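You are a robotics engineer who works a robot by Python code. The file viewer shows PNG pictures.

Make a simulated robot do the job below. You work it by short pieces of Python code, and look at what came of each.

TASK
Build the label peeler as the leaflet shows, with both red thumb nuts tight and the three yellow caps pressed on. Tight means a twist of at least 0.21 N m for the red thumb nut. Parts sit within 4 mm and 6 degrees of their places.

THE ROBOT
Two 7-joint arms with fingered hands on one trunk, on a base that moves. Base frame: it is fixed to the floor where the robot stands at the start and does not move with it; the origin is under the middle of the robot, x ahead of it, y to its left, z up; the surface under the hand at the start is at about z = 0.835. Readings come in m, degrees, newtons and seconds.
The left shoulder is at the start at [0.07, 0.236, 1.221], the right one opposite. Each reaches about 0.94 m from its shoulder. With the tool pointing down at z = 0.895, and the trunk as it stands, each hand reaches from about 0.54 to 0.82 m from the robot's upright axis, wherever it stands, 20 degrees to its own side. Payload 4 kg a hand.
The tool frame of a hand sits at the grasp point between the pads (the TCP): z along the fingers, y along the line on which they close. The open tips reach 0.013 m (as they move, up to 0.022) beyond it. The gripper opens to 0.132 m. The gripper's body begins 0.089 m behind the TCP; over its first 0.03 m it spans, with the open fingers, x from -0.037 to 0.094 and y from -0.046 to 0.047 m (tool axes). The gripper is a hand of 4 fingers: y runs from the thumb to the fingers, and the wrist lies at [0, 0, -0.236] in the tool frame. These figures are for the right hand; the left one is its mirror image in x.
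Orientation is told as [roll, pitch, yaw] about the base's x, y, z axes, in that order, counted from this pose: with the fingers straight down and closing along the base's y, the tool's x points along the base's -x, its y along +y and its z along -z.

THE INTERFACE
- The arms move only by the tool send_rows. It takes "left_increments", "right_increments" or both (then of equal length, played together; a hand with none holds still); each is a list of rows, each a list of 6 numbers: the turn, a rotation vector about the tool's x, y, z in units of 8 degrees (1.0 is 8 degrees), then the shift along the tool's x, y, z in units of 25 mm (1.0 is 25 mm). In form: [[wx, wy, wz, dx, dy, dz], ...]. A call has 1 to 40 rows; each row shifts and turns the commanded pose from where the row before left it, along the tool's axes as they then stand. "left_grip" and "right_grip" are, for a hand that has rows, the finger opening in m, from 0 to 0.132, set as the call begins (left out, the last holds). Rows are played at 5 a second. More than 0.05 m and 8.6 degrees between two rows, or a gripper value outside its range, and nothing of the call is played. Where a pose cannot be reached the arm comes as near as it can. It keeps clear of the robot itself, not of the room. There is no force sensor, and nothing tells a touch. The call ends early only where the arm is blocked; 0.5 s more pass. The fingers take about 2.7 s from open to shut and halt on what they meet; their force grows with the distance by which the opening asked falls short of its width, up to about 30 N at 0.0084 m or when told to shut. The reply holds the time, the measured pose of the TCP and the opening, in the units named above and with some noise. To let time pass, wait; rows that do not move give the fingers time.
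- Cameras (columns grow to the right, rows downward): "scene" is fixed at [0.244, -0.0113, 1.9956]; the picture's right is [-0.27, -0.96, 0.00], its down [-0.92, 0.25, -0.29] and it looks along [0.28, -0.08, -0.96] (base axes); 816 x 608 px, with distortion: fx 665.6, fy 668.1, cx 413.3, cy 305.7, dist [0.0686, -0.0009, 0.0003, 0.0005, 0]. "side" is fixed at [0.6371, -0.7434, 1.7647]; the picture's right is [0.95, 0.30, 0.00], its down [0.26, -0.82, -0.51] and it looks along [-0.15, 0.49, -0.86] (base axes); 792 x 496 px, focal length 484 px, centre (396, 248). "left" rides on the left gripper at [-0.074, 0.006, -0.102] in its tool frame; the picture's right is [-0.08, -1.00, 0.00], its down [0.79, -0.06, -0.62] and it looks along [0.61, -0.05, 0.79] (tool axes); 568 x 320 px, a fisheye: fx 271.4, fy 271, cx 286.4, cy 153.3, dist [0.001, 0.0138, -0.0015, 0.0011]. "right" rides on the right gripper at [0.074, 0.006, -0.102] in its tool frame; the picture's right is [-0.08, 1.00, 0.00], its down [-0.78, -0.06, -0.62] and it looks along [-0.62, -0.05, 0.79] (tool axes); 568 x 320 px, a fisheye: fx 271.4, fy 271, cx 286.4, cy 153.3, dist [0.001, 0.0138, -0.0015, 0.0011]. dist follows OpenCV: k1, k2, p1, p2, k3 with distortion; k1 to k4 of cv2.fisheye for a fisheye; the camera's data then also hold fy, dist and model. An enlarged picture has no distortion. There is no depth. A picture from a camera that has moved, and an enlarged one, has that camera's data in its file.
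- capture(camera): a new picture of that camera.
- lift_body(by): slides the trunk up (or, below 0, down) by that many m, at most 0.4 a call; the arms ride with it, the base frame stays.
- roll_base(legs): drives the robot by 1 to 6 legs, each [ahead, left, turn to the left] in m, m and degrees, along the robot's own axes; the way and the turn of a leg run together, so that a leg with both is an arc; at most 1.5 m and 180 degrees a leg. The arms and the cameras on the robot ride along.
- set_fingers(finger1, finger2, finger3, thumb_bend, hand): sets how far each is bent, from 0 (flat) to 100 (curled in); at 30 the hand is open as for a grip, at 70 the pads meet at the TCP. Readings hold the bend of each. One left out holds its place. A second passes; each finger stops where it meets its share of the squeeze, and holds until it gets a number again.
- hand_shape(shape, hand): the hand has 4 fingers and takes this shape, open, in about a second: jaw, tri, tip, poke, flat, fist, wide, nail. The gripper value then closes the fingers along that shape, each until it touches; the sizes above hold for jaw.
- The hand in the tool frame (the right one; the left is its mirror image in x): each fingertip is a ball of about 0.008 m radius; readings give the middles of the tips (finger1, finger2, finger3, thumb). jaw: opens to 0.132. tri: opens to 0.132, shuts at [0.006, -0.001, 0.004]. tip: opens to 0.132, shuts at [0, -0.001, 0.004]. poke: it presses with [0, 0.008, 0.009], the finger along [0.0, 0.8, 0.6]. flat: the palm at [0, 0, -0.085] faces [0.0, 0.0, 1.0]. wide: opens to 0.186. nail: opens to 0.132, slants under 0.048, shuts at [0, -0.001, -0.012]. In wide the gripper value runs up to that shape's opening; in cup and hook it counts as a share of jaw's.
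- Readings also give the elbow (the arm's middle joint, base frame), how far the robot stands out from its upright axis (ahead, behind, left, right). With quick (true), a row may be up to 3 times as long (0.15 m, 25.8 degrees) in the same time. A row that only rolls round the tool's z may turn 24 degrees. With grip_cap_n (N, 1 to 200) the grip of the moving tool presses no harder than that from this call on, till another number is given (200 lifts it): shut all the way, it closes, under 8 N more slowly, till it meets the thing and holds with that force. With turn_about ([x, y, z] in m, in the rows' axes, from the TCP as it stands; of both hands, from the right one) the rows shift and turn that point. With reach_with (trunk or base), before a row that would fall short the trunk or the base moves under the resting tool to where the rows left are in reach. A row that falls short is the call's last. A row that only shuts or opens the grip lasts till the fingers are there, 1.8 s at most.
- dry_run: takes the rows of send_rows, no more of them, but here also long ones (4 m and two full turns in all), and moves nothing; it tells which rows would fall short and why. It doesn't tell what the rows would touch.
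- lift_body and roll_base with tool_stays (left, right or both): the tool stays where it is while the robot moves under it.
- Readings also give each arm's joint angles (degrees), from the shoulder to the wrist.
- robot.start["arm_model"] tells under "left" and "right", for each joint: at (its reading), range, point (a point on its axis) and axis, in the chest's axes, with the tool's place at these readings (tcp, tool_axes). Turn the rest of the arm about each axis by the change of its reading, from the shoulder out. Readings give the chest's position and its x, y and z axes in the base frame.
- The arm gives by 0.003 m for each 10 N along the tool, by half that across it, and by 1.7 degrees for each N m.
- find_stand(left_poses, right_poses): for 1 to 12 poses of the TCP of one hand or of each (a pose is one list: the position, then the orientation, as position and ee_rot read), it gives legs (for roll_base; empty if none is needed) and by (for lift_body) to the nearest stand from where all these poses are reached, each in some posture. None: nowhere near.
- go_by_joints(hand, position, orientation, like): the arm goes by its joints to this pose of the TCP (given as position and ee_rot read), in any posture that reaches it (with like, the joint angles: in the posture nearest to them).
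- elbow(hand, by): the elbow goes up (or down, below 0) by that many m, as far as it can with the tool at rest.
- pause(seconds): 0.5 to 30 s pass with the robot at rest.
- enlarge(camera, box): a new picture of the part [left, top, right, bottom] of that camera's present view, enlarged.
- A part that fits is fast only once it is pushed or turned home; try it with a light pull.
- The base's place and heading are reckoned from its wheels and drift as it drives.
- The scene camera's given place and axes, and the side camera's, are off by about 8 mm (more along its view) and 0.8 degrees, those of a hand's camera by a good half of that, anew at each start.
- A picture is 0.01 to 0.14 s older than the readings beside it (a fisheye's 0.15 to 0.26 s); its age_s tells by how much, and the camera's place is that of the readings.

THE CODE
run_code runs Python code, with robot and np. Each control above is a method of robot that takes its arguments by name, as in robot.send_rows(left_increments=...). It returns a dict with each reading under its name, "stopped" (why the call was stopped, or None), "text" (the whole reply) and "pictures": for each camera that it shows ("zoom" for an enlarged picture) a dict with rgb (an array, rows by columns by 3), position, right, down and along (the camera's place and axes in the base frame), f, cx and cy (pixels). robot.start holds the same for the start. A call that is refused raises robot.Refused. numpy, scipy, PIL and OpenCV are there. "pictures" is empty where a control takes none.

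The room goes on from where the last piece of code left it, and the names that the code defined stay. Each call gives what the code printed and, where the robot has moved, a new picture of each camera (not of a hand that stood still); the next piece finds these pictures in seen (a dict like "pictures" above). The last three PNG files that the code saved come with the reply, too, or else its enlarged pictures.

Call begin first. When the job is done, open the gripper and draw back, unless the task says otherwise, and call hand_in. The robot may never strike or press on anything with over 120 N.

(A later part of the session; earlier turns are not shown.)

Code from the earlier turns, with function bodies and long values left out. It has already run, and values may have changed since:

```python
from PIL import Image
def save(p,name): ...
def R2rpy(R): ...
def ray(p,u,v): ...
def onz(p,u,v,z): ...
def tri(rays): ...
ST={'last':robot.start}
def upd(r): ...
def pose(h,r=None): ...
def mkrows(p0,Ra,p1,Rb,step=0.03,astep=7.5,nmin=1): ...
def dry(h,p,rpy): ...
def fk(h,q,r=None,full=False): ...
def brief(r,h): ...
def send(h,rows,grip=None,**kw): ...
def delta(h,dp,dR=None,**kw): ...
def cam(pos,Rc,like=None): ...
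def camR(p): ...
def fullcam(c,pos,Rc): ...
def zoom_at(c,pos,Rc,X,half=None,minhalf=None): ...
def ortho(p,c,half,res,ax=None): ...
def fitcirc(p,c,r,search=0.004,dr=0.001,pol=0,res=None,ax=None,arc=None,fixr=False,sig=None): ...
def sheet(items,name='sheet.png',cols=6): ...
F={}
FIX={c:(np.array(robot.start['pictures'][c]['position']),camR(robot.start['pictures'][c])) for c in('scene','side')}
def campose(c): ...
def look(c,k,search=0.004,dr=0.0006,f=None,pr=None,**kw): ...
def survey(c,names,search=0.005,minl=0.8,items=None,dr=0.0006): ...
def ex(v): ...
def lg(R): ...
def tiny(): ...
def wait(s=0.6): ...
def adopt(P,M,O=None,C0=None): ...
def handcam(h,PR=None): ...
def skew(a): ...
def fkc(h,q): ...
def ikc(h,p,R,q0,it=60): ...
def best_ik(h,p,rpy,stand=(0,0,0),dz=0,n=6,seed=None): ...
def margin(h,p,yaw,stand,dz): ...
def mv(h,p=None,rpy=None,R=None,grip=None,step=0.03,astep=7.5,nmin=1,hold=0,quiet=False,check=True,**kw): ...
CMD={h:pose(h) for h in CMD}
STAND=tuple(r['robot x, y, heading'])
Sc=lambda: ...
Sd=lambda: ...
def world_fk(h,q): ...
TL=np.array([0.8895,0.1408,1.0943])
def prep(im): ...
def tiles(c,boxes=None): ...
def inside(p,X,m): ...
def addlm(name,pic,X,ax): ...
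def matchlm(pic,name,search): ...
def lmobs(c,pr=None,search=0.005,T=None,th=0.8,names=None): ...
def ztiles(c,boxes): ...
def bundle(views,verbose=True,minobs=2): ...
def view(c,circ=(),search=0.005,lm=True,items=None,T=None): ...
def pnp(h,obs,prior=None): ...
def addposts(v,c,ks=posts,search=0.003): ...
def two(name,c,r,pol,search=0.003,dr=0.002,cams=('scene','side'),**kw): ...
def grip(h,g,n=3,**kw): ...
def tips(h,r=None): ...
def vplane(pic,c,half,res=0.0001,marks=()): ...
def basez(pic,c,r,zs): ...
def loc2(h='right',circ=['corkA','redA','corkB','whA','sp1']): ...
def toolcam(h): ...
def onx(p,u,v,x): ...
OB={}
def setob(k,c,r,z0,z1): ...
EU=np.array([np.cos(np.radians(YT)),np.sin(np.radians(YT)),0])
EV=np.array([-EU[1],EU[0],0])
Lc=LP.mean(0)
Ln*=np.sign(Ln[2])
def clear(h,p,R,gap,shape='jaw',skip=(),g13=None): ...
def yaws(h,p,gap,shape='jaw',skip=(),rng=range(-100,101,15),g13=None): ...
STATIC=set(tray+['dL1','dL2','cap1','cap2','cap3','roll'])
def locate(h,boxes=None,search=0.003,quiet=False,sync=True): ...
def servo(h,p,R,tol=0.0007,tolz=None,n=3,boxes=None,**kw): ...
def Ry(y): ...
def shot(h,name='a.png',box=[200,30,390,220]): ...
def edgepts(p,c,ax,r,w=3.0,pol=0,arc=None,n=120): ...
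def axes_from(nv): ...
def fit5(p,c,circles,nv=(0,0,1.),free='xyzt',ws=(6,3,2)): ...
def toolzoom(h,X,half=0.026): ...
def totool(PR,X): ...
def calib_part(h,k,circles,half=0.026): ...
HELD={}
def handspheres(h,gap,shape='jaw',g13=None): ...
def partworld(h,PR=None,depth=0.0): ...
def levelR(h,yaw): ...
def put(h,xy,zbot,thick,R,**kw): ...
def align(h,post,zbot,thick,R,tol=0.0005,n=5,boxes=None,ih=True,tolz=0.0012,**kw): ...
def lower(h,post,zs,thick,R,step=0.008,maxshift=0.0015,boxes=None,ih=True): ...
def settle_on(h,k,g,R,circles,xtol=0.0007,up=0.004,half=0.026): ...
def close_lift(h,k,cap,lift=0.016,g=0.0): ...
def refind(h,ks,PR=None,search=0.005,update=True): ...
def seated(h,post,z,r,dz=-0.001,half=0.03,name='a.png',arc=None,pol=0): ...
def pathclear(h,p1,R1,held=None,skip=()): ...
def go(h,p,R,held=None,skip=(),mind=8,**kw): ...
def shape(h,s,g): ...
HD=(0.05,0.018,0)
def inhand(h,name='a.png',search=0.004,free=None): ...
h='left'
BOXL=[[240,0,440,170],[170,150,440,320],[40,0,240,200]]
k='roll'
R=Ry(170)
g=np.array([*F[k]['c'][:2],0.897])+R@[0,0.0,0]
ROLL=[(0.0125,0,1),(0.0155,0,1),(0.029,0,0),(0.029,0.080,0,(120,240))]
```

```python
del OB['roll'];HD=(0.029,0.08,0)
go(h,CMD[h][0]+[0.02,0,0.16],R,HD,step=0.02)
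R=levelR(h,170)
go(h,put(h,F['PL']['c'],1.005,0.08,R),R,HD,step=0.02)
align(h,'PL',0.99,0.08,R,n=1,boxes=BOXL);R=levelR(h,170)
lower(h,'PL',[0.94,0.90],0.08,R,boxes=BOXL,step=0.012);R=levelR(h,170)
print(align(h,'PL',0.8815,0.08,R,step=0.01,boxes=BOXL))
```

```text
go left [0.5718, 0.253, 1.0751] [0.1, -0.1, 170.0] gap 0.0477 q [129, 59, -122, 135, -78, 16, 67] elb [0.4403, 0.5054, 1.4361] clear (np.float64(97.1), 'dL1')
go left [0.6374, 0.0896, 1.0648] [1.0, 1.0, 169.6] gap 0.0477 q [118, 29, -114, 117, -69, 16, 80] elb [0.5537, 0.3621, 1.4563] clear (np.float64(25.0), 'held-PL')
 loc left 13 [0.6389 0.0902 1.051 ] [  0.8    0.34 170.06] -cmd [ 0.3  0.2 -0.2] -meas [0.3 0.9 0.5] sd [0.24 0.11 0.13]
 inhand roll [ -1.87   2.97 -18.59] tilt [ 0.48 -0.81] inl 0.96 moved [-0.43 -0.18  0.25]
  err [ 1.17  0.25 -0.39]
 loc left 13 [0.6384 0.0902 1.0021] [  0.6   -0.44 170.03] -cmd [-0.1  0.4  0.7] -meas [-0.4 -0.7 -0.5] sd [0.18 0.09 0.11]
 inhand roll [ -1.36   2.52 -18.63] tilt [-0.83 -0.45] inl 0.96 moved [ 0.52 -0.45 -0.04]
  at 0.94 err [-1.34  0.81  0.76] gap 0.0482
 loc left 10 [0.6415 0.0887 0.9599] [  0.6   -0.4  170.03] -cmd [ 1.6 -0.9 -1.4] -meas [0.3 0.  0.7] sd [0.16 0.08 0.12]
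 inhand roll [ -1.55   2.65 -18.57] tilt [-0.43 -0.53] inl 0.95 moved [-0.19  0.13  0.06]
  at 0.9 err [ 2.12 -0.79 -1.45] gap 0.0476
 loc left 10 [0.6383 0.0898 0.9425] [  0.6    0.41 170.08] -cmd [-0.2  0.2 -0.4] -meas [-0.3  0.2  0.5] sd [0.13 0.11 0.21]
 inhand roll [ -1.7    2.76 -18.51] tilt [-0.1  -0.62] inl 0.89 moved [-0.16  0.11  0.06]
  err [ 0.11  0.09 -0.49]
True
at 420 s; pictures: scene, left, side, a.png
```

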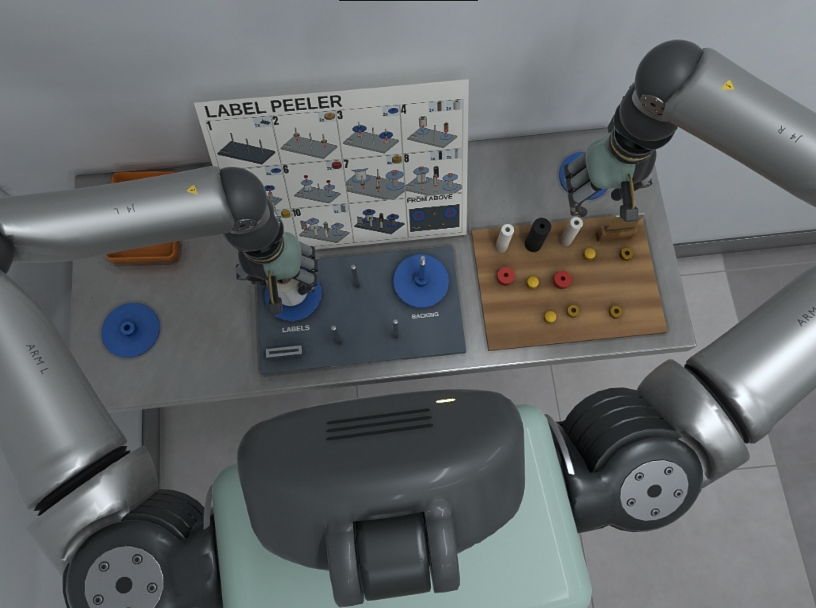

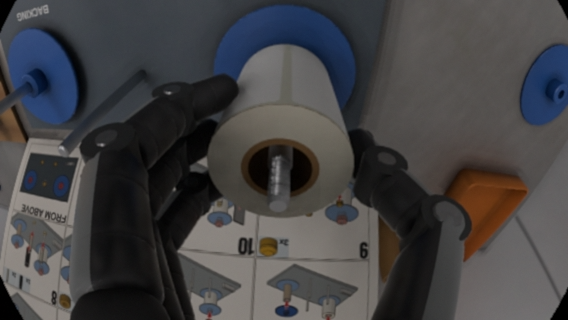

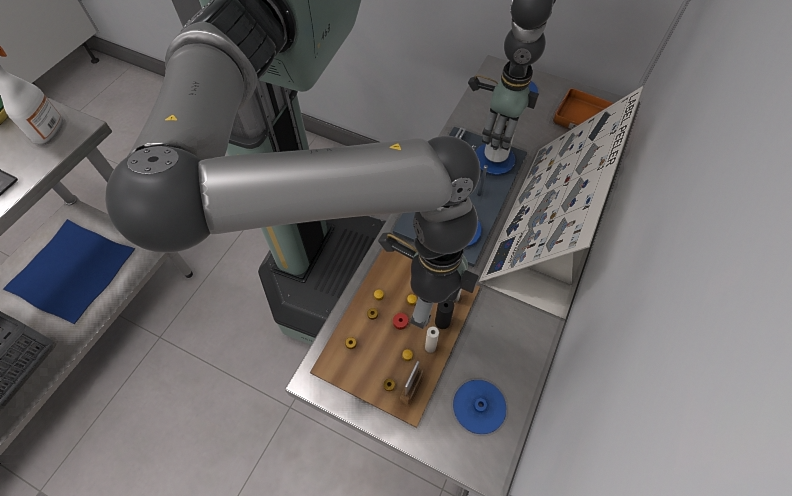

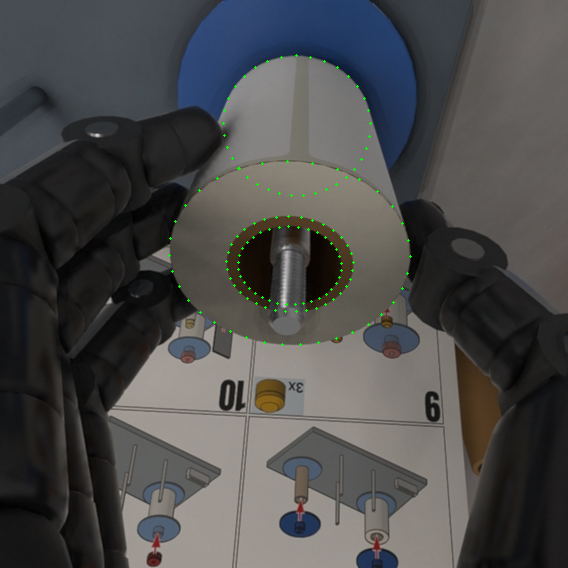

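```python
ok=lower(h,'PL',[0.873,0.8635],0.08,R,boxes=BOXL,step=0.009)
if ok:
    grip(h,0.075,4);wait()
    mv(h,[*CMD[h][0][:2],1.02],step=0.015);wait();PR=locate(h,BOXL)
    seated(h,'PL',0.9425,0.0155,dz=0,half=0.035,pol=1);seated(h,'PL',0.9425,0.029,dz=0,half=0.04)
    setob('roll',F['PL']['c'],0.029,0.85,0.943)
```

```text
loc left 9 [0.6381 0.0903 0.9357] [  0.6    0.28 170.04] -cmd [-0.1  0.7  1.2] -meas [-1.9 -0.4 -0.5] sd [0.14 0.11 0.22]
 inhand roll [ -1.69   2.76 -18.5 ] tilt [-0.11 -0.63] inl 0.88 moved [ 0.02 -0.    0.01]
  at 0.873 err [-0.28  0.67  1.19] gap 0.0476
 loc left 8 [0.6383 0.0893 0.9261] [  0.63   0.82 170.  ] -cmd [ 0.1 -0.4  1.1] -meas [-0.9  0.8 -0. ] sd [0.13 0.13 0.24]
 inhand roll [ -1.57   2.76 -18.45] tilt [-0.3  -0.56] inl 0.85 moved [0.12 0.   0.05]
  at 0.8635 err [ 0.31 -0.59  1.05] gap 0.0476
left t 427.2 p [0.6393, 0.0894, 1.0194] rpy [0.6, 1.0, 170.0] gap 0.0755 q [113.4, 28.0, -117.3, 116.3, -66.0, 10.7, 79.8] elb [0.5631, 0.3538, 1.4355] 
 loc left 21 [0.6389 0.0901 1.0192] [  0.56   0.78 170.01] -cmd [ 0.6  0.8 -0.8] -meas [-0.4  0.7  0. ] sd [0.13 0.08 0.11]
seated PL [ 0.32 -0.36 -0.07] tilt [-0.   -0.03] inl 0.90
seated PL [ 0.22 -0.33  0.21] tilt [ 0.35 -0.18] inl 0.95
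at 428 s; pictures: scene, left, side, a.png
```

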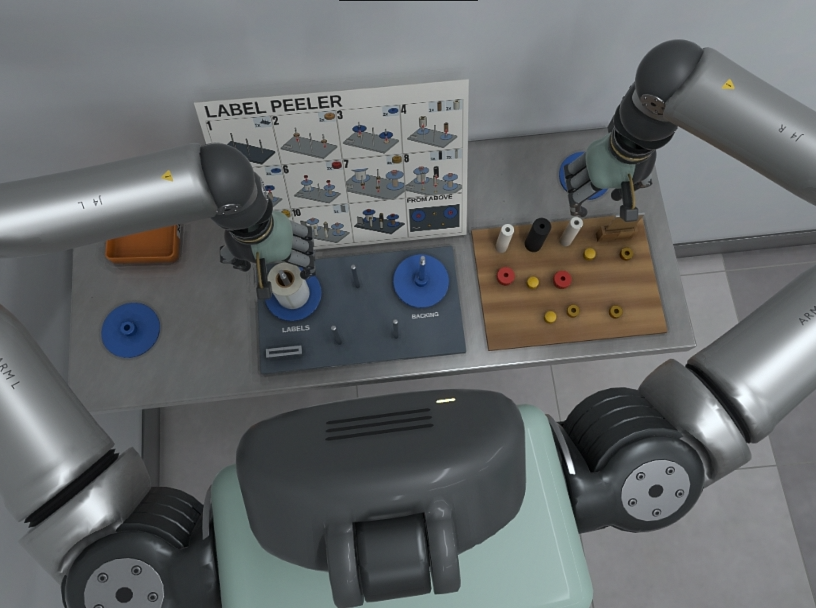

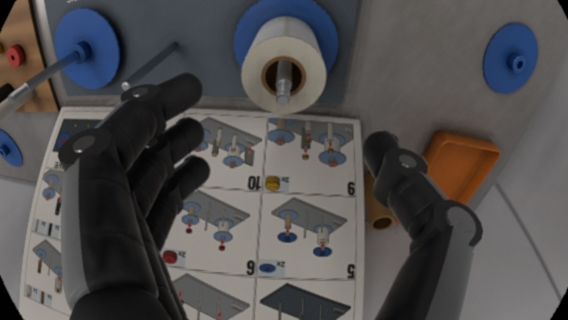

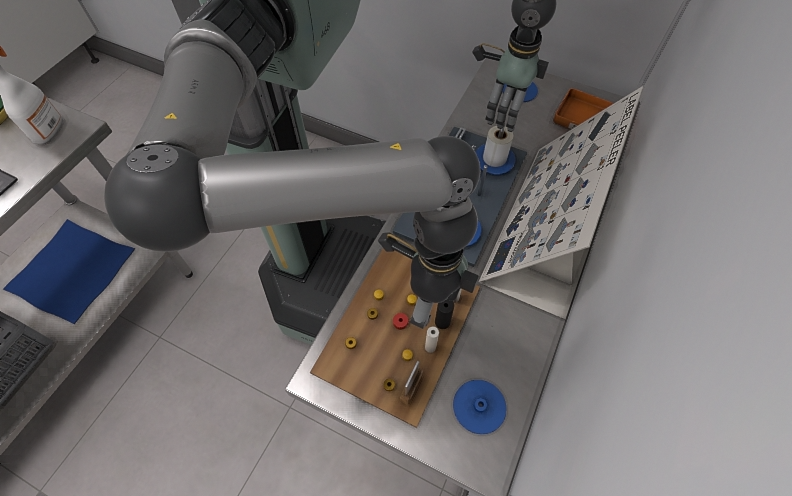

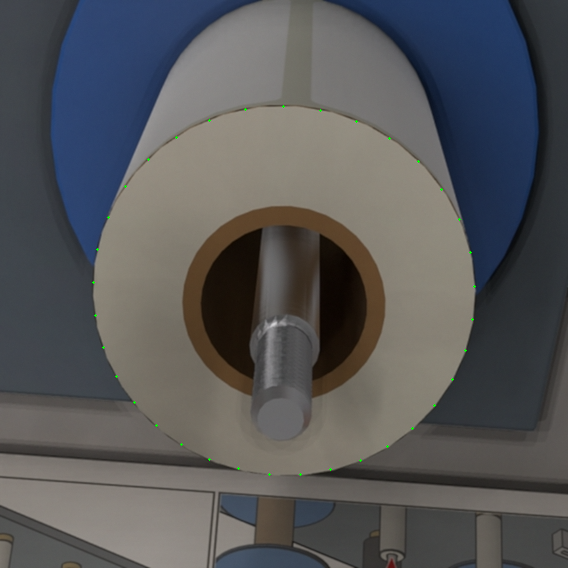

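```python
go(h,[0.66,0.26,1.03],Ry(160));PR=locate(h,[[150,0,350,200],[0,0,220,220],[0,100,220,320]])
pr=handcam(h,PR)
F['core']['c']=onz(Sc(),202.5,189,0.915)
a=look(h,'core',0.006,0.001,pr=pr);b=look('scene','core',0.004,0.001)
X,e=tri([(pr[0],pr[1]@a['d']),(FIX['scene'][0],FIX['scene'][1]@b['d'])]);print(X,e,a['r'],b['r'],a['inl'],b['inl']);F['core']['c']=X;setob('core',X,0.0155,0.83,X[2])
ZA=zoom_at(h,*pr,[0.83,0.19,0.92],half=0.13);save(ZA,'a.png')
ZB=zoom_at('scene',*FIX['scene'],[0.83,0.20,0.93],half=0.12);save(ZB,'b.png')
```

```text
go left [0.6587, 0.2635, 1.0279] [0.1, 0.1, 159.9] gap 0.0755 q [122, 51, -128, 116, -70, 12, 45] elb [0.4832, 0.4738, 1.4282] clear (np.float64(28.9), 'PL')
 loc left 15 [0.6592 0.2637 1.028 ] [  0.06   0.03 159.9 ] -cmd [0.5 0.2 0.1] -meas [0.5 0.2 0.1] sd [0.22 0.1  0.18]
[0.8473 0.1932 0.9152] [0.0003, 0.0003] 0.012570329706989193 0.012615605804446001 1.0 1.0
at 430 s; pictures: scene, left, side, a.png, b.png
```

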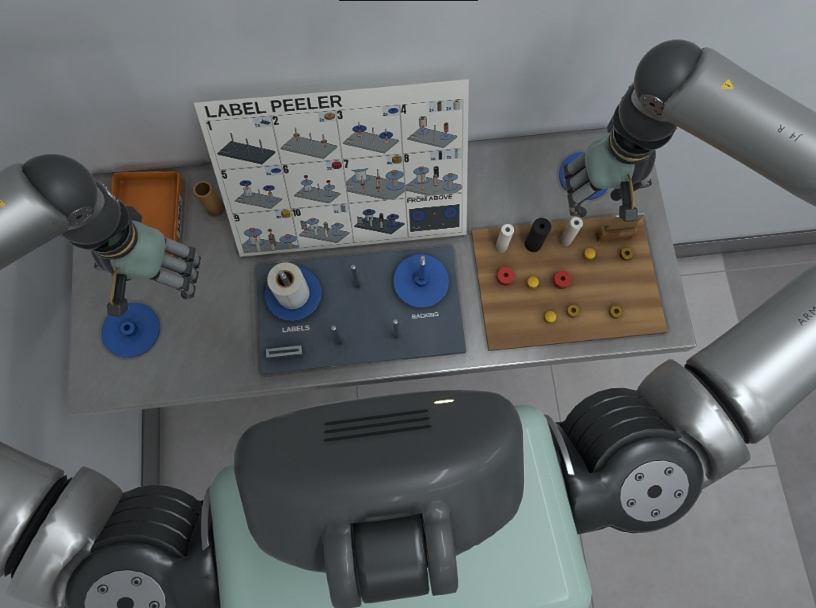

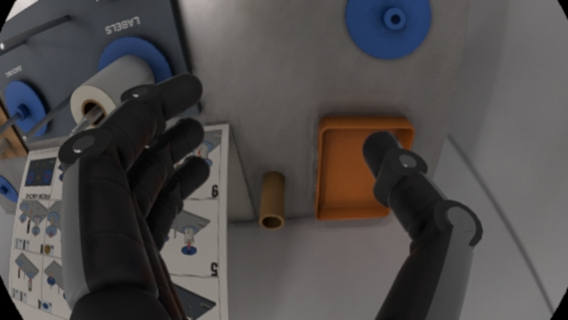

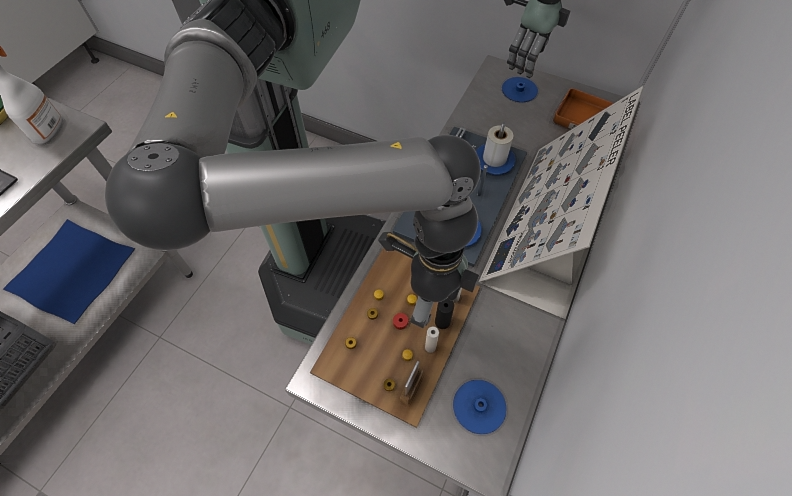

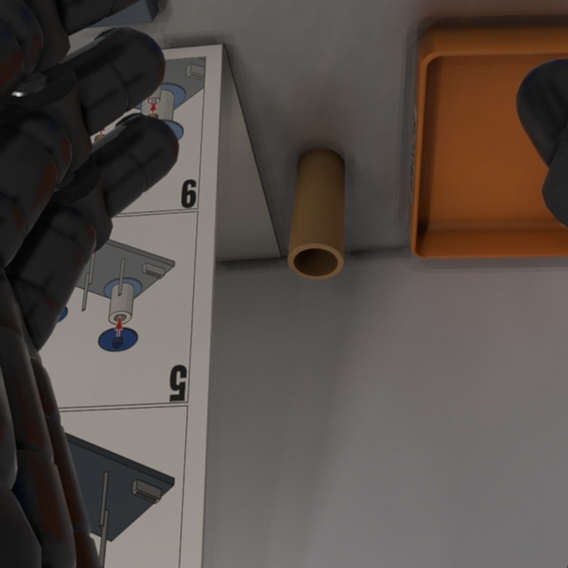

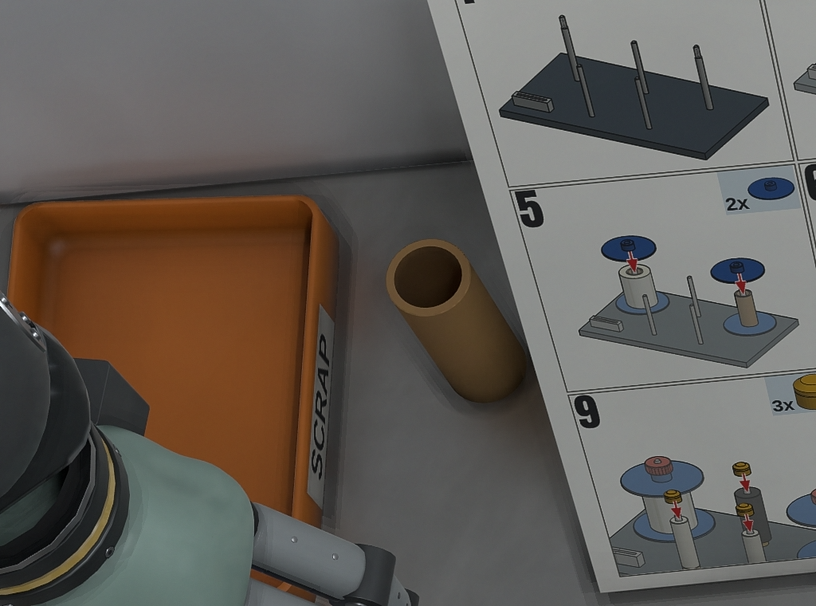

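```python
def onplane(p,u,v,c,n):
    o,d=ray(p,u,v);return o+d*((c-o)@n)/(d@n)
for P_,uv in[(ZA,(222,45)),(ZA,(205,560)),(ZB,(603,591)),(ZB,(428,0))]:
    X=onplane(P_,*uv,Lc,Ln);print(X,(F['core']['c']-X)@EV)
print('TL offs',(F['core']['c']-TL)@EV)
X,e=tri([ray(ZA,415,253),ray(ZB,322,203)]);print('scrap corner',X,e)
for i,s in enumerate(np.linspace(0,1,12)): setob(f'scrap{i}',np.array([0.91,0.255,0])+s*np.array([-0.15,0.035,0]),0.008,0.83,0.875)
def leanR(h,yaw,lean): return Ry(yaw)@ex([0,np.radians(lean)*(1 if h=='left' else -1),0])
for yaw in(70,81,95,110,125):
    row=[]
    for lean in(10,20,30):
        R=leanR(h,yaw,lean);g=np.array([*F['core']['c'][:2],0.902])
        c=min(clear(h,g+[0,0,dz],R,0.046,'jaw',['core']) for dz in(0,0.02))
        o=best_ik(h,g,R2rpy(R),STAND,0.1,n=0,seed=[110,40,-120,80,-65,10,-40])
        row.append((lean,float(c[0]),c[1],o[0][:2] if o else None))
    print(yaw,row)
print(leanR(h,81,20)[:,2])
for yaw in(60,81,100):
  for z in(0.93,1.07):
    R=leanR(h,yaw,20);g=np.array([*F['PR']['c'][:2],z]);print(yaw,z,clear(h,g,R,0.046,'jaw',['PR','dR1']),best_ik(h,g,R2rpy(R),STAND,0.1,n=0,seed=[110,20,-120,80,-65,10,20]))
```

```text
[0.7385 0.1677 0.8415] 0.0425946157142377
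[0.8569 0.1499 1.0485] 0.041163528449894925
[0.7381 0.166  0.8411] 0.04434082793057084
[0.8644 0.1461 1.0623] 0.04374630578416524
TL offs 0.04497755182271175
scrap corner [0.9216 0.2396 0.8598] [0.0015, 0.0015]
70 [(10, 0.0, 'leaflet', (np.float64(15.5), [87, 20, -113, 44, -69, 25, -78])), (20, 19.5, 'leaflet', (np.float64(20.0), [86, 19, -120, 36, -64, 42, -81])), (30, 20.8, 'leaflet', (np.float64(14.8), [85, 18, -132, 31, -50, 63, -74]))]
81 [(10, -4.0, 'leaflet', (np.float64(16.3), [86, 23, -110, 49, -68, 20, -66])), (20, 13.5, 'leaflet', (np.float64(19.6), [85, 26, -109, 46, -64, 30, -70])), (30, 14.5, 'leaflet', (np.float64(24.0), [83, 26, -112, 40, -60, 44, -73]))]
95 [(10, -6.9, 'leaflet', (np.float64(17.4), [86, 27, -106, 54, -67, 15, -50])), (20, 6.8, 'leaflet', (np.float64(21.8), [83, 32, -102, 56, -62, 20, -54])), (30, 7.6, 'leaflet', (np.float64(26.4), [79, 36, -98, 55, -58, 27, -57]))]
110 [(10, -6.0, 'leaflet', (np.float64(18.3), [85, 29, -104, 59, -66, 10, -34])), (20, -0.9, 'leaflet', (np.float64(24.2), [80, 37, -97, 65, -60, 10, -36])), (30, 2.3, 'leaflet', (np.float64(30.8), [75, 43, -91, 68, -53, 14, -40]))]
125 [(10, -11.0, 'leaflet', (np.float64(18.8), [84, 31, -102, 63, -65, 5, -17])), (20, -7.1, 'leaflet', (np.float64(25.7), [79, 40, -94, 72, -58, 2, -20])), (30, -3.9, 'leaflet', (np.float64(34.5), [72, 47, -87, 78, -50, 2, -23]))]
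[-0.0535 -0.3378 -0.9397]
60 0.93 (np.float64(33.5), 'PM') [(np.float64(24.5), [87, 6, -103, 89, -59, 8, -32], [0.6, 0.22, 1.29])]
60 1.07 (np.float64(117.2), 'P2') [(np.float64(25.6), [106, 8, -103, 97, -58, 23, -21], [0.59, 0.23, 1.41])]
81 0.93 (np.float64(26.3), 'PM') [(np.float64(25.3), [85, 9, -101, 96, -59, -3, -10], [0.6, 0.24, 1.28])]
81 1.07 (np.float64(114.7), 'P2') [(np.float64(25.9), [106, 10, -101, 104, -58, 13, 3], [0.59, 0.25, 1.41])]
100 0.93 (np.float64(36.0), 'P2') [(np.float64(24.7), [84, 9, -101, 101, -59, -12, 12], [0.6, 0.24, 1.28])]
100 1.07 (np.float64(115.9), 'P2') [(np.float64(25.3), [107, 10, -101, 108, -59, 5, 25], [0.59, 0.24, 1.42])]
at 430 s; pictures: none, as the robot has not moved
```

```python
TL=TL+EV*0.003
k='core';R=leanR(h,68,22);g=np.array([*F[k]['c'][:2],0.903])+R@[0,-0.0015,0]
grip(h,0.048,1)
go(h,g+EV*0.04-EU*0.12+[0,0,0.11],R)
go(h,g+EV*0.02+[0,0,0.055],R,step=0.02)
STATIC.add(k);F[k]['pol']=1
go(h,g+EV*0.003+[0,0,0.032],R,skip=[k],step=0.012)
locate(h)
ZB=zoom_at('scene',*FIX['scene'],[0.84,0.20,0.97],half=0.12);save(ZB,'b.png')
```

```text
go left [0.7378, 0.2473, 1.0141] [0.0, 22.1, 68.1] gap 0.0479 q [111, 48, -126, 88, -61, 35, -66] elb [0.5101, 0.4588, 1.3945] clear (np.float64(91.0), 'leaflet')
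go left [0.8509, 0.2115, 0.9584] [0.0, 22.0, 68.1] gap 0.0479 q [97, 23, -133, 47, -55, 53, -74] elb [0.5893, 0.3246, 1.3397] clear (30.0, 'backwall')
go left [0.8493, 0.1956, 0.9362] [0.0, 22.0, 68.1] gap 0.0479 q [94, 22, -131, 46, -54, 50, -72] elb [0.5929, 0.3196, 1.3225] clear (np.float64(21.1), 'leaflet')
 loc left 1 [0.8508 0.1959 0.9352] [-0.01 21.99 68.1 ] -cmd [ 1.5  0.3 -1. ] -meas [ 1.5  0.3 -1. ] sd [0.24 0.65 0.55]
at 440 s; pictures: scene, left, side, b.png
```

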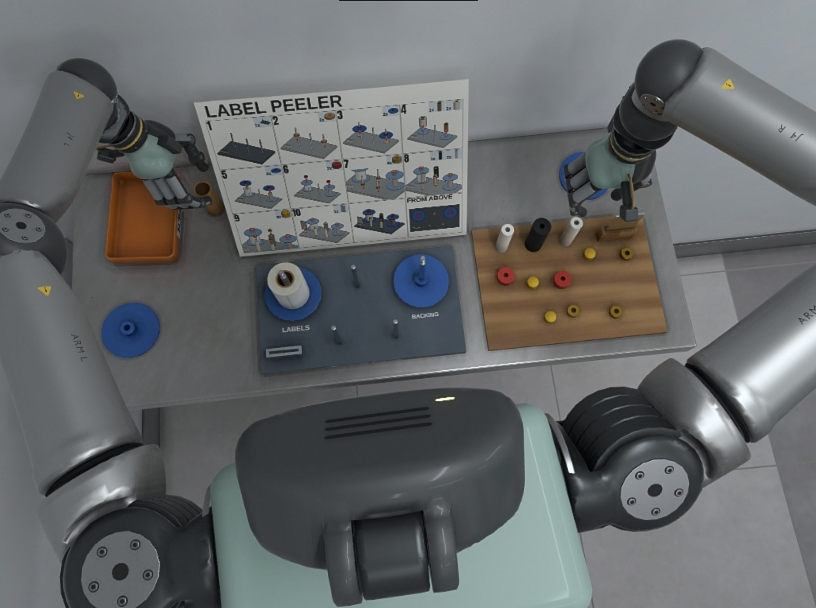

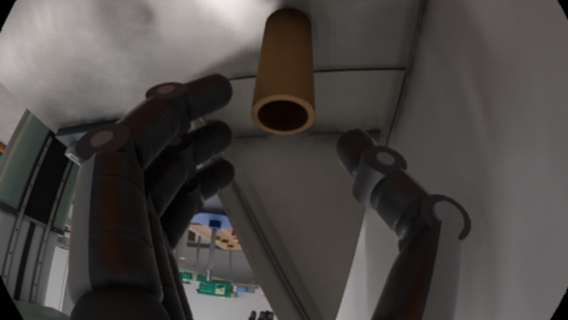

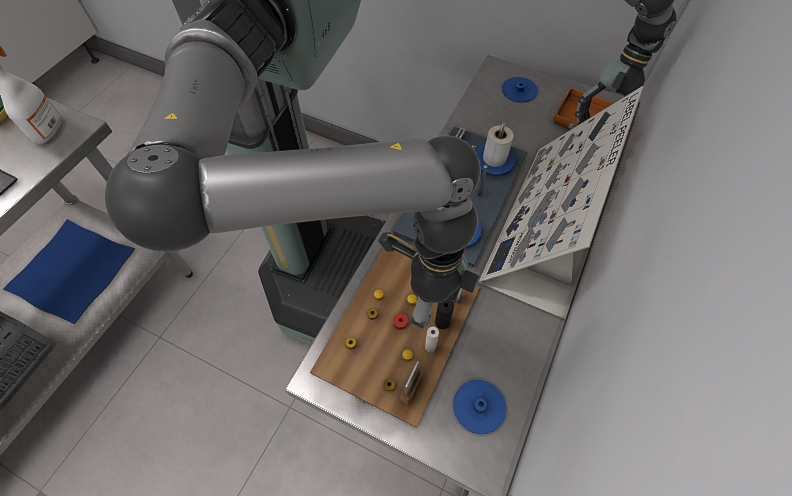

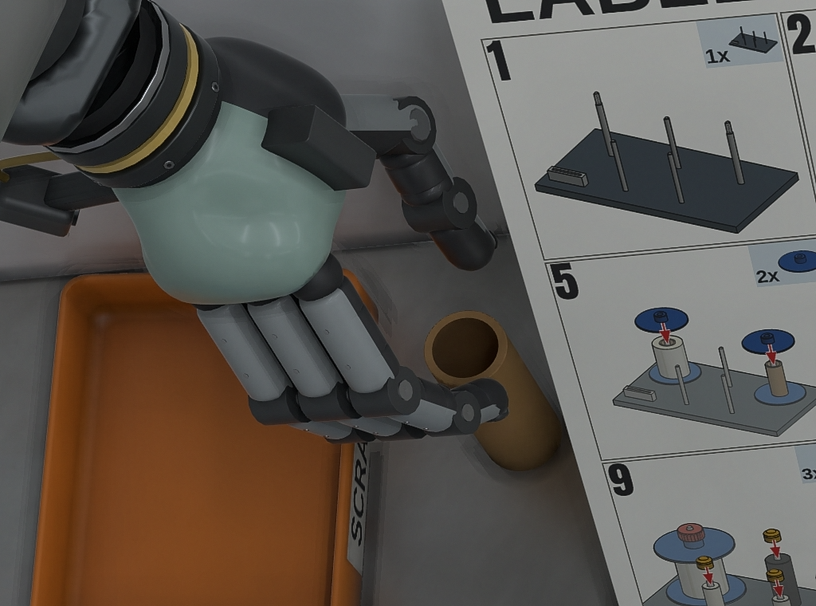

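```python
PIN=np.array([0,0.001,0.0045]);g=np.array([*F[k]['c'][:2],0.899])-R@PIN
CORE=[(0.01255,0,1),(0.0155,0.0003,0),(0.0155,0.080,0,(120,240))]
def relloc(h,k,circles,half):
    P,Rr=pose(h);c=totool((P,Rr),F[k]['c']);z=toolzoom(h,c,half);n=Rr.T@[0,0,-1.]
    f0=fitcirc(z,c,circles[0][0],0.004,circles[0][0]*0.04,circles[0][2],ax=axes_from(n))
    f=fit5(z,f0['c'],circles,n,free='xz');Image.fromarray(f['vis']).save('a.png')
    p=F[k]['c']-Rr@f['c'];print(' rel',p,'-meas',((p-P)*1000).round(1),'-cmd',((p-CMD[h][0])*1000).round(1),'inl %.2f'%f['inl']);ST[h]=CMD[h]=(p,Rr);return f
relloc(h,k,CORE,0.045)
mv(h,g+[0,0,0.018],R=R,step=0.008,quiet=True);wait();relloc(h,k,CORE,0.045)
for i in range(3):
    mv(h,g,R=R,step=0.01,quiet=True);wait();f=relloc(h,k,CORE,0.05)
    if np.linalg.norm((CMD[h][0]-g)[:2])<0.0008: break
HELD[h]=dict(k=k,circles=CORE,c=f['c'],n=f['n'],half=0.05);f=inhand(h)
```

```text
rel [0.8503 0.1944 0.9338] -meas [ 1.  -1.2 -2.4] -cmd [-0.5 -1.5 -1.3] inl 0.40
 rel [0.8492 0.1954 0.921 ] -meas [ 0.1 -1.3 -1.5] -cmd [ 0.4  1.  -0.2] inl 0.39
 rel [0.8486 0.1946 0.9051] -meas [1.2 0.1 0.5] -cmd [-0.2  0.2  2. ] inl 0.38
 inhand core [ 5.24  0.71 -8.91] tilt [-21.75  -0.13] inl 0.39 moved [-0.2   0.02 -0.26]
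at 442 s; pictures: scene, left, side, a.png
```

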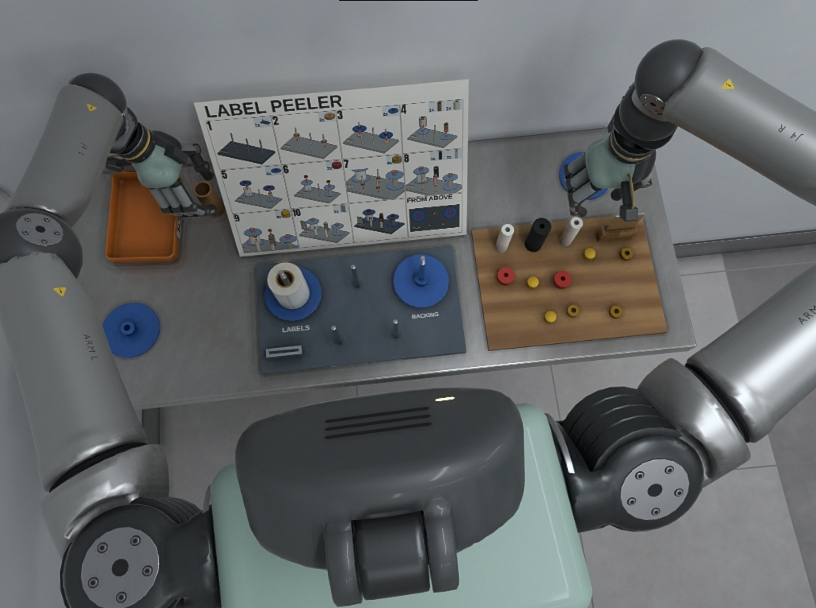

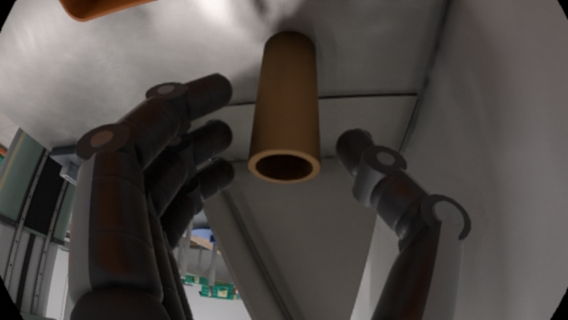

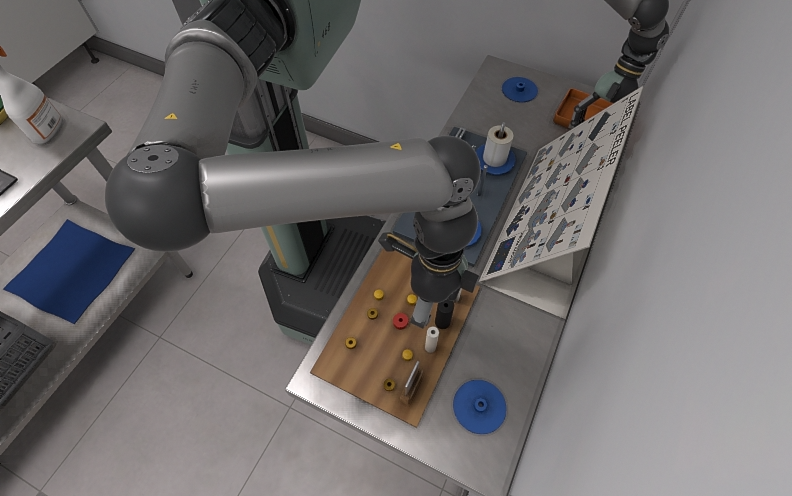

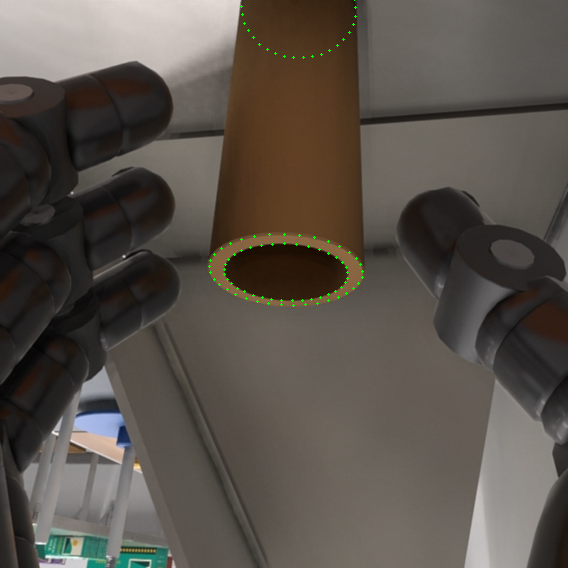

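```python
def inhand(h,name='a.png',search=0.004,free=None):
    Hd=HELD[h];free=free or Hd.get('free','xzt');z=toolzoom(h,Hd['c']+Hd.get('zoff',0)*Hd['n'],Hd['half']);cc=Hd['circles'][0]
    f0=fitcirc(z,Hd['c']+cc[1]*Hd['n'],cc[0],search,cc[0]*0.05,cc[2],ax=axes_from(Hd['n']))
    f=fit5(z,f0['c']-cc[1]*Hd['n'],Hd['circles'],Hd['n'],free=free,ws=Hd.get('ws',(6,3,2)))
    print(' inhand',Hd['k'],(f['c']*1000).round(2),'tilt',np.degrees(np.arcsin(f['n'][:2])).round(2),'inl %.2f'%f['inl'],'moved',((f['c']-Hd['c'])*1000).round(2))
    Hd['c']=f['c'];Hd['n']=f['n'];Image.fromarray(f['vis']).save(name);return f
Hd=HELD[h];Hd['zoff']=0.03;Hd['half']=0.05;Hd['ws']=(8,4,2)
Hd['n']=pose(h)[1].T@[0,0,-1.];f=inhand(h,free='xzr' ,name='c.png');print(f['r'])
f=inhand(h,name='c.png')
```

```text
inhand core [ 5.39  0.69 -8.71] tilt [-22.1   -0.09] inl 0.81 moved [ 0.15 -0.02  0.2 ]
[np.float64(0.012545929056094854), np.float64(0.016008619441765647), np.float64(0.01575217659784168)]
 inhand core [ 5.25  0.69 -8.89] tilt [-22.24  -0.06] inl 0.71 moved [-0.14 -0.   -0.18]
at 442 s; pictures: c.png
```

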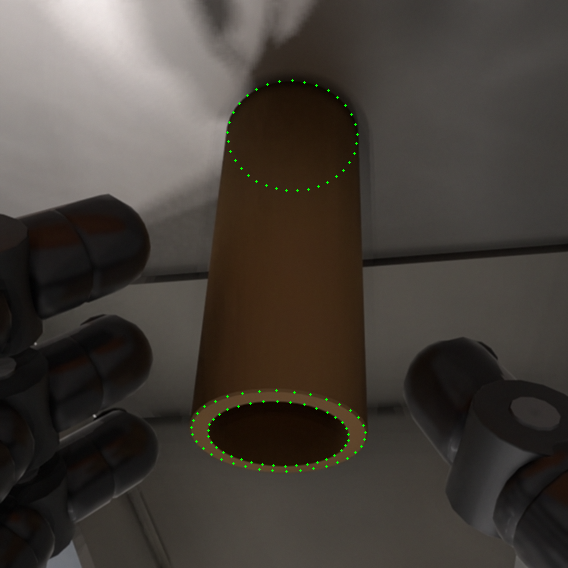

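```python
Hd['circles']=[(0.01255,0,1),(0.016,0.0004,0),(0.0158,0.080,0,(120,240))];f=inhand(h)
f=close_lift(h,k,8,lift=0.014,g=0.022)
```

```text
inhand core [ 5.46  0.66 -8.63] tilt [-22.11  -0.05] inl 0.84 moved [ 0.21 -0.03  0.26]
jaw gap 0.0256 bend [65.0, 60.0, 65.0, 62.0] [[-23.3, 17.5, 4.1], [-0.2, 23.1, 6.3], [22.8, 17.2, 4.4], [0.3, -21.2, 3.0]]
 inhand core [ 5.35  3.93 -9.12] tilt [-22.02  -2.01] inl 0.75 moved [-0.11  3.28 -0.48]
jaw gap 0.0256 bend [65.0, 60.0, 65.0, 62.0] [[-23.3, 17.5, 4.1], [-0.2, 23.1, 6.3], [22.8, 17.2, 4.4], [0.3, -21.2, 3.0]]
 inhand core [ 5.4   4.03 -9.01] tilt [-22.01  -2.23] inl 0.81 moved [0.06 0.09 0.11]
at 447 s; pictures: scene, left, side, b.png, a.png
```

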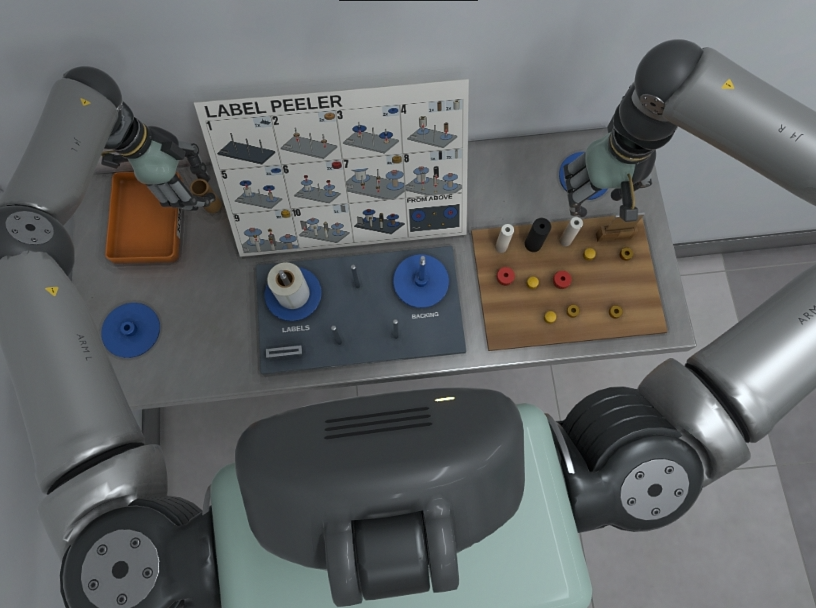

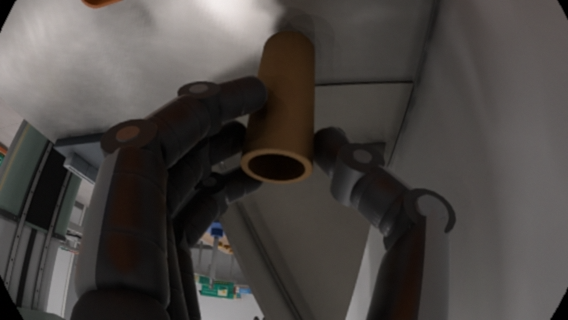

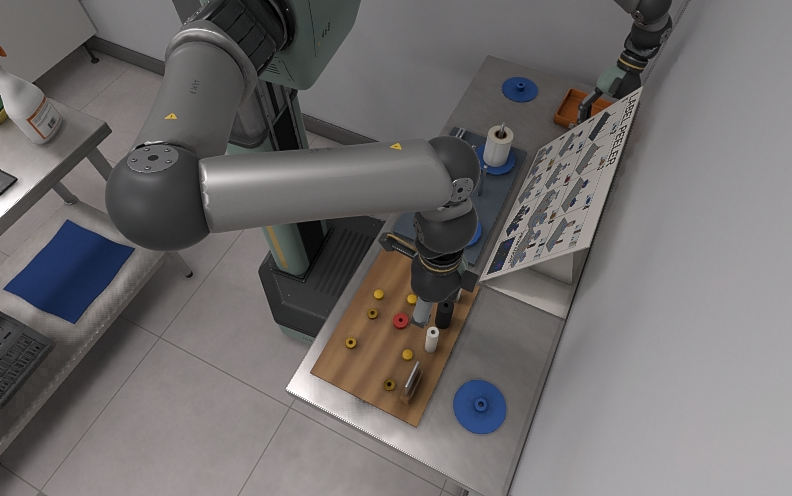

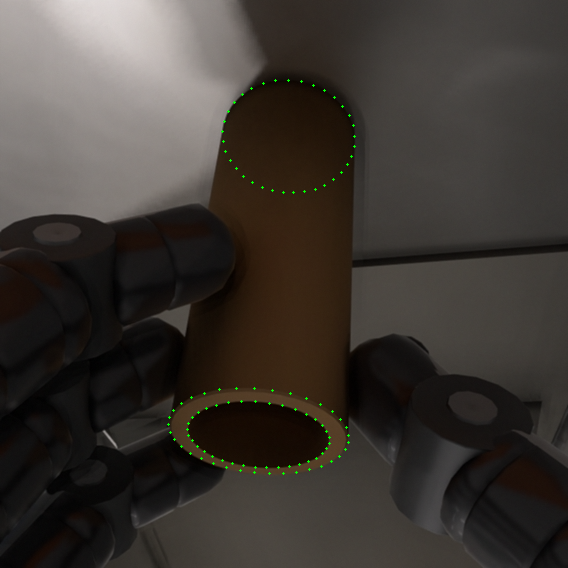

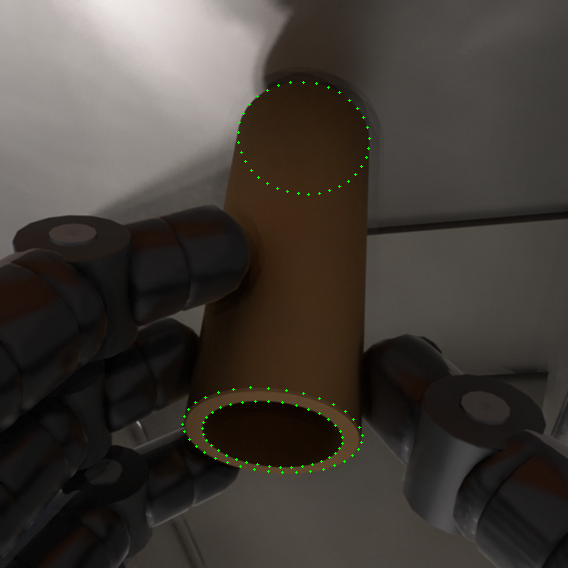

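```python
def levelR(h,yaw):
    n=HELD[h]['n'];v=np.cross(n,[0,0,1.]);s=np.linalg.norm(v);return Ry(yaw)@ex(v/max(s,1e-9)*np.arcsin(s))
del OB['core'];HD=(0.016,0.08,0)
go(h,CMD[h][0]+EV*0.02+[0,0,0.04],R,HD,step=0.012)
go(h,CMD[h][0]+EV*0.015-EU*0.16+[0,0,0.06],R,HD,step=0.02)
go(h,[0.64,0.2,1.09],R,HD,step=0.02)
R=levelR(h,95)
go(h,put(h,F['PR']['c'],1.01,0.08,R),R,HD,step=0.02)
BOXC=[[330,0,530,170],[330,120,540,320],[150,130,350,320],[20,0,220,220]]
align(h,'PR',0.99,0.08,R,n=1,boxes=BOXC);R=levelR(h,95)
```

```text
go left [0.8481, 0.2168, 0.9582] [0.2, 22.1, 68.0] gap 0.0234 q [97, 23, -133, 48, -55, 53, -74] elb [0.5888, 0.3286, 1.3403] clear (np.float64(17.8), 'leaflet')
go left [0.692, 0.2519, 1.0198] [0.0, 22.0, 68.0] gap 0.0235 q [112, 56, -123, 98, -64, 30, -64] elb [0.4811, 0.4927, 1.3888] clear (np.float64(31.3), 'held-scrap4')
go left [0.6443, 0.2011, 1.0877] [0.0, 22.0, 68.0] gap 0.0235 q [118, 58, -115, 113, -69, 30, -50] elb [0.4628, 0.5025, 1.4078] clear (np.float64(94.8), 'held-scrap11')
go left [0.6033, -0.1363, 1.081] [1.8, 21.9, 95.2] gap 0.0235 q [106, 14, -100, 109, -57, 9, 18] elb [0.5893, 0.2626, 1.4155] clear (np.float64(30.0), 'held-PR')
 loc left 18 [ 0.6055 -0.1396  1.0552] [ 2.49 22.24 95.47] -cmd [ 2.4 -1.9 -4.2] -meas [ 2.  -0.5 -1.4] sd [0.14 0.19 0.14]
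 inhand core [ 5.25  2.99 -8.22] tilt [-22.09  -1.21] inl 0.77 moved [-0.16 -1.03  0.78]
  err [ 1.92 -2.3  -5.04]
at 460 s; pictures: scene, left, side, a.png
```

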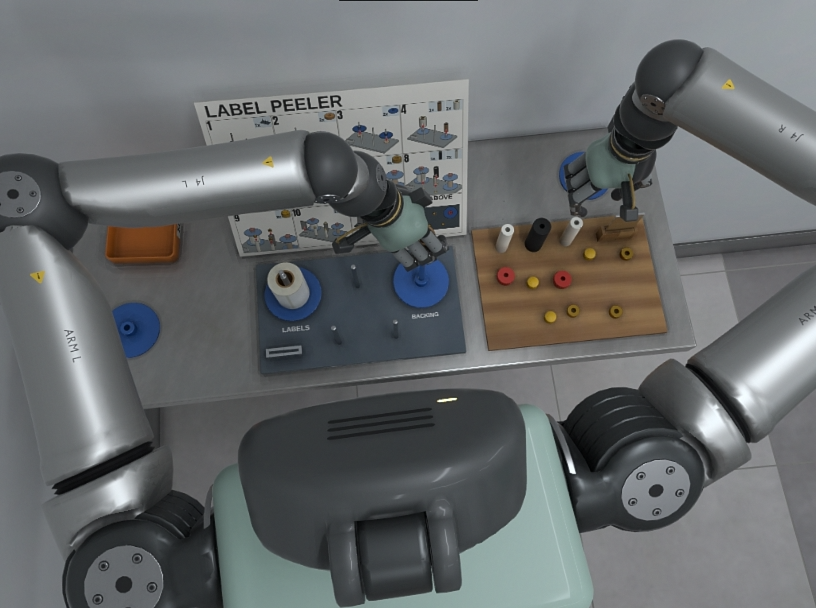

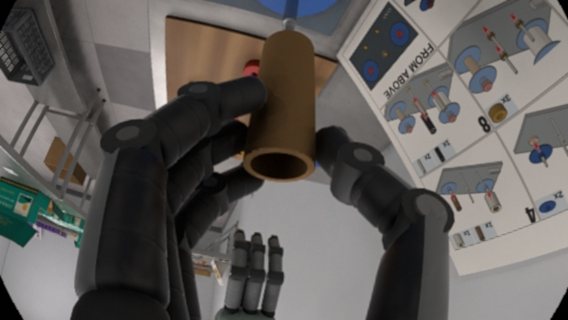

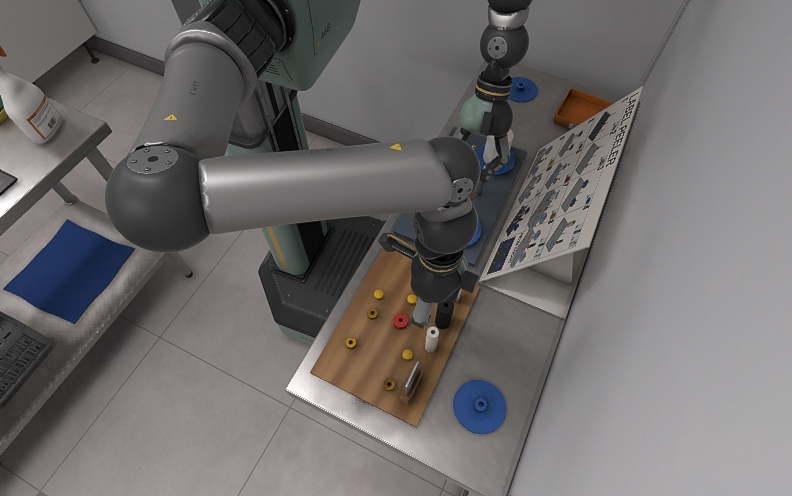

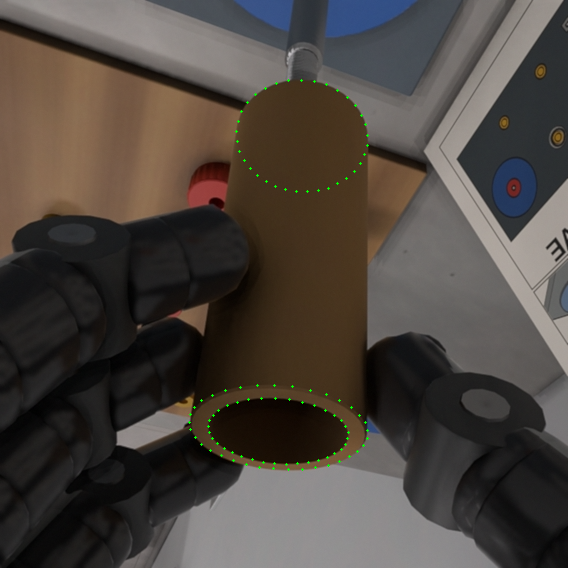

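```python
hub=F['PR']['c'][:2]+[0.0001,0.0004]
lower(h,hub,[0.975,0.935,0.90],0.08,R,boxes=BOXC,step=0.012);R=levelR(h,95)
print(align(h,hub,0.8815,0.08,R,step=0.01,boxes=BOXC))
```

```text
loc left 17 [ 0.603  -0.1348  1.0458] [ 1.39 22.   95.51] -cmd [0.6 2.3 0.5] -meas [ 1.2 -0.  -1.2] sd [0.14 0.19 0.15]
 inhand core [ 5.26  2.99 -8.19] tilt [-22.1   -1.21] inl 0.82 moved [ 0.01 -0.01  0.04]
  at 0.975 err [0.55 2.42 0.43] gap 0.0235
 loc left 16 [ 0.6002 -0.1389  1.0056] [ 1.41 22.   95.49] -cmd [-2.1 -1.7  0.2] -meas [ 1.3 -0.9 -1.1] sd [0.1  0.17 0.15]
 inhand core [ 5.28  2.98 -8.18] tilt [-22.1   -1.21] inl 0.81 moved [ 0.01 -0.01  0.01]
  at 0.935 err [-2.24 -1.66  0.18] gap 0.0235
 loc left 13 [ 0.6023 -0.1366  0.9695] [ 1.51 21.89 94.98] -cmd [-0.   0.5 -0.9] -meas [ 1.  -0.6 -0.4] sd [0.09 0.15 0.15]
 inhand core [ 5.24  2.99 -8.22] tilt [-22.11  -1.25] inl 0.83 moved [-0.03  0.   -0.04]
  at 0.9 err [-0.27  0.8  -0.84] gap 0.0235
 loc left 12 [ 0.6017 -0.1373  0.9534] [ 1.24 22.45 95.39] -cmd [-0.6 -0.2  1.6] -meas [ 0.7 -0.3 -1.4] sd [0.09 0.15 0.17]
 inhand core [ 5.27  2.98 -8.18] tilt [-22.18  -1.25] inl 0.81 moved [ 0.03 -0.    0.04]
  err [-0.46 -0.53  1.56]
  err [ 1.04  0.42 -0.18]
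  err [-0.76 -0.77 -0.16]
  err [ 0.13 -0.66  0.17]
  err [ 0.69  1.27 -0.03]
False
at 471 s; pictures: scene, left, side, a.png
```

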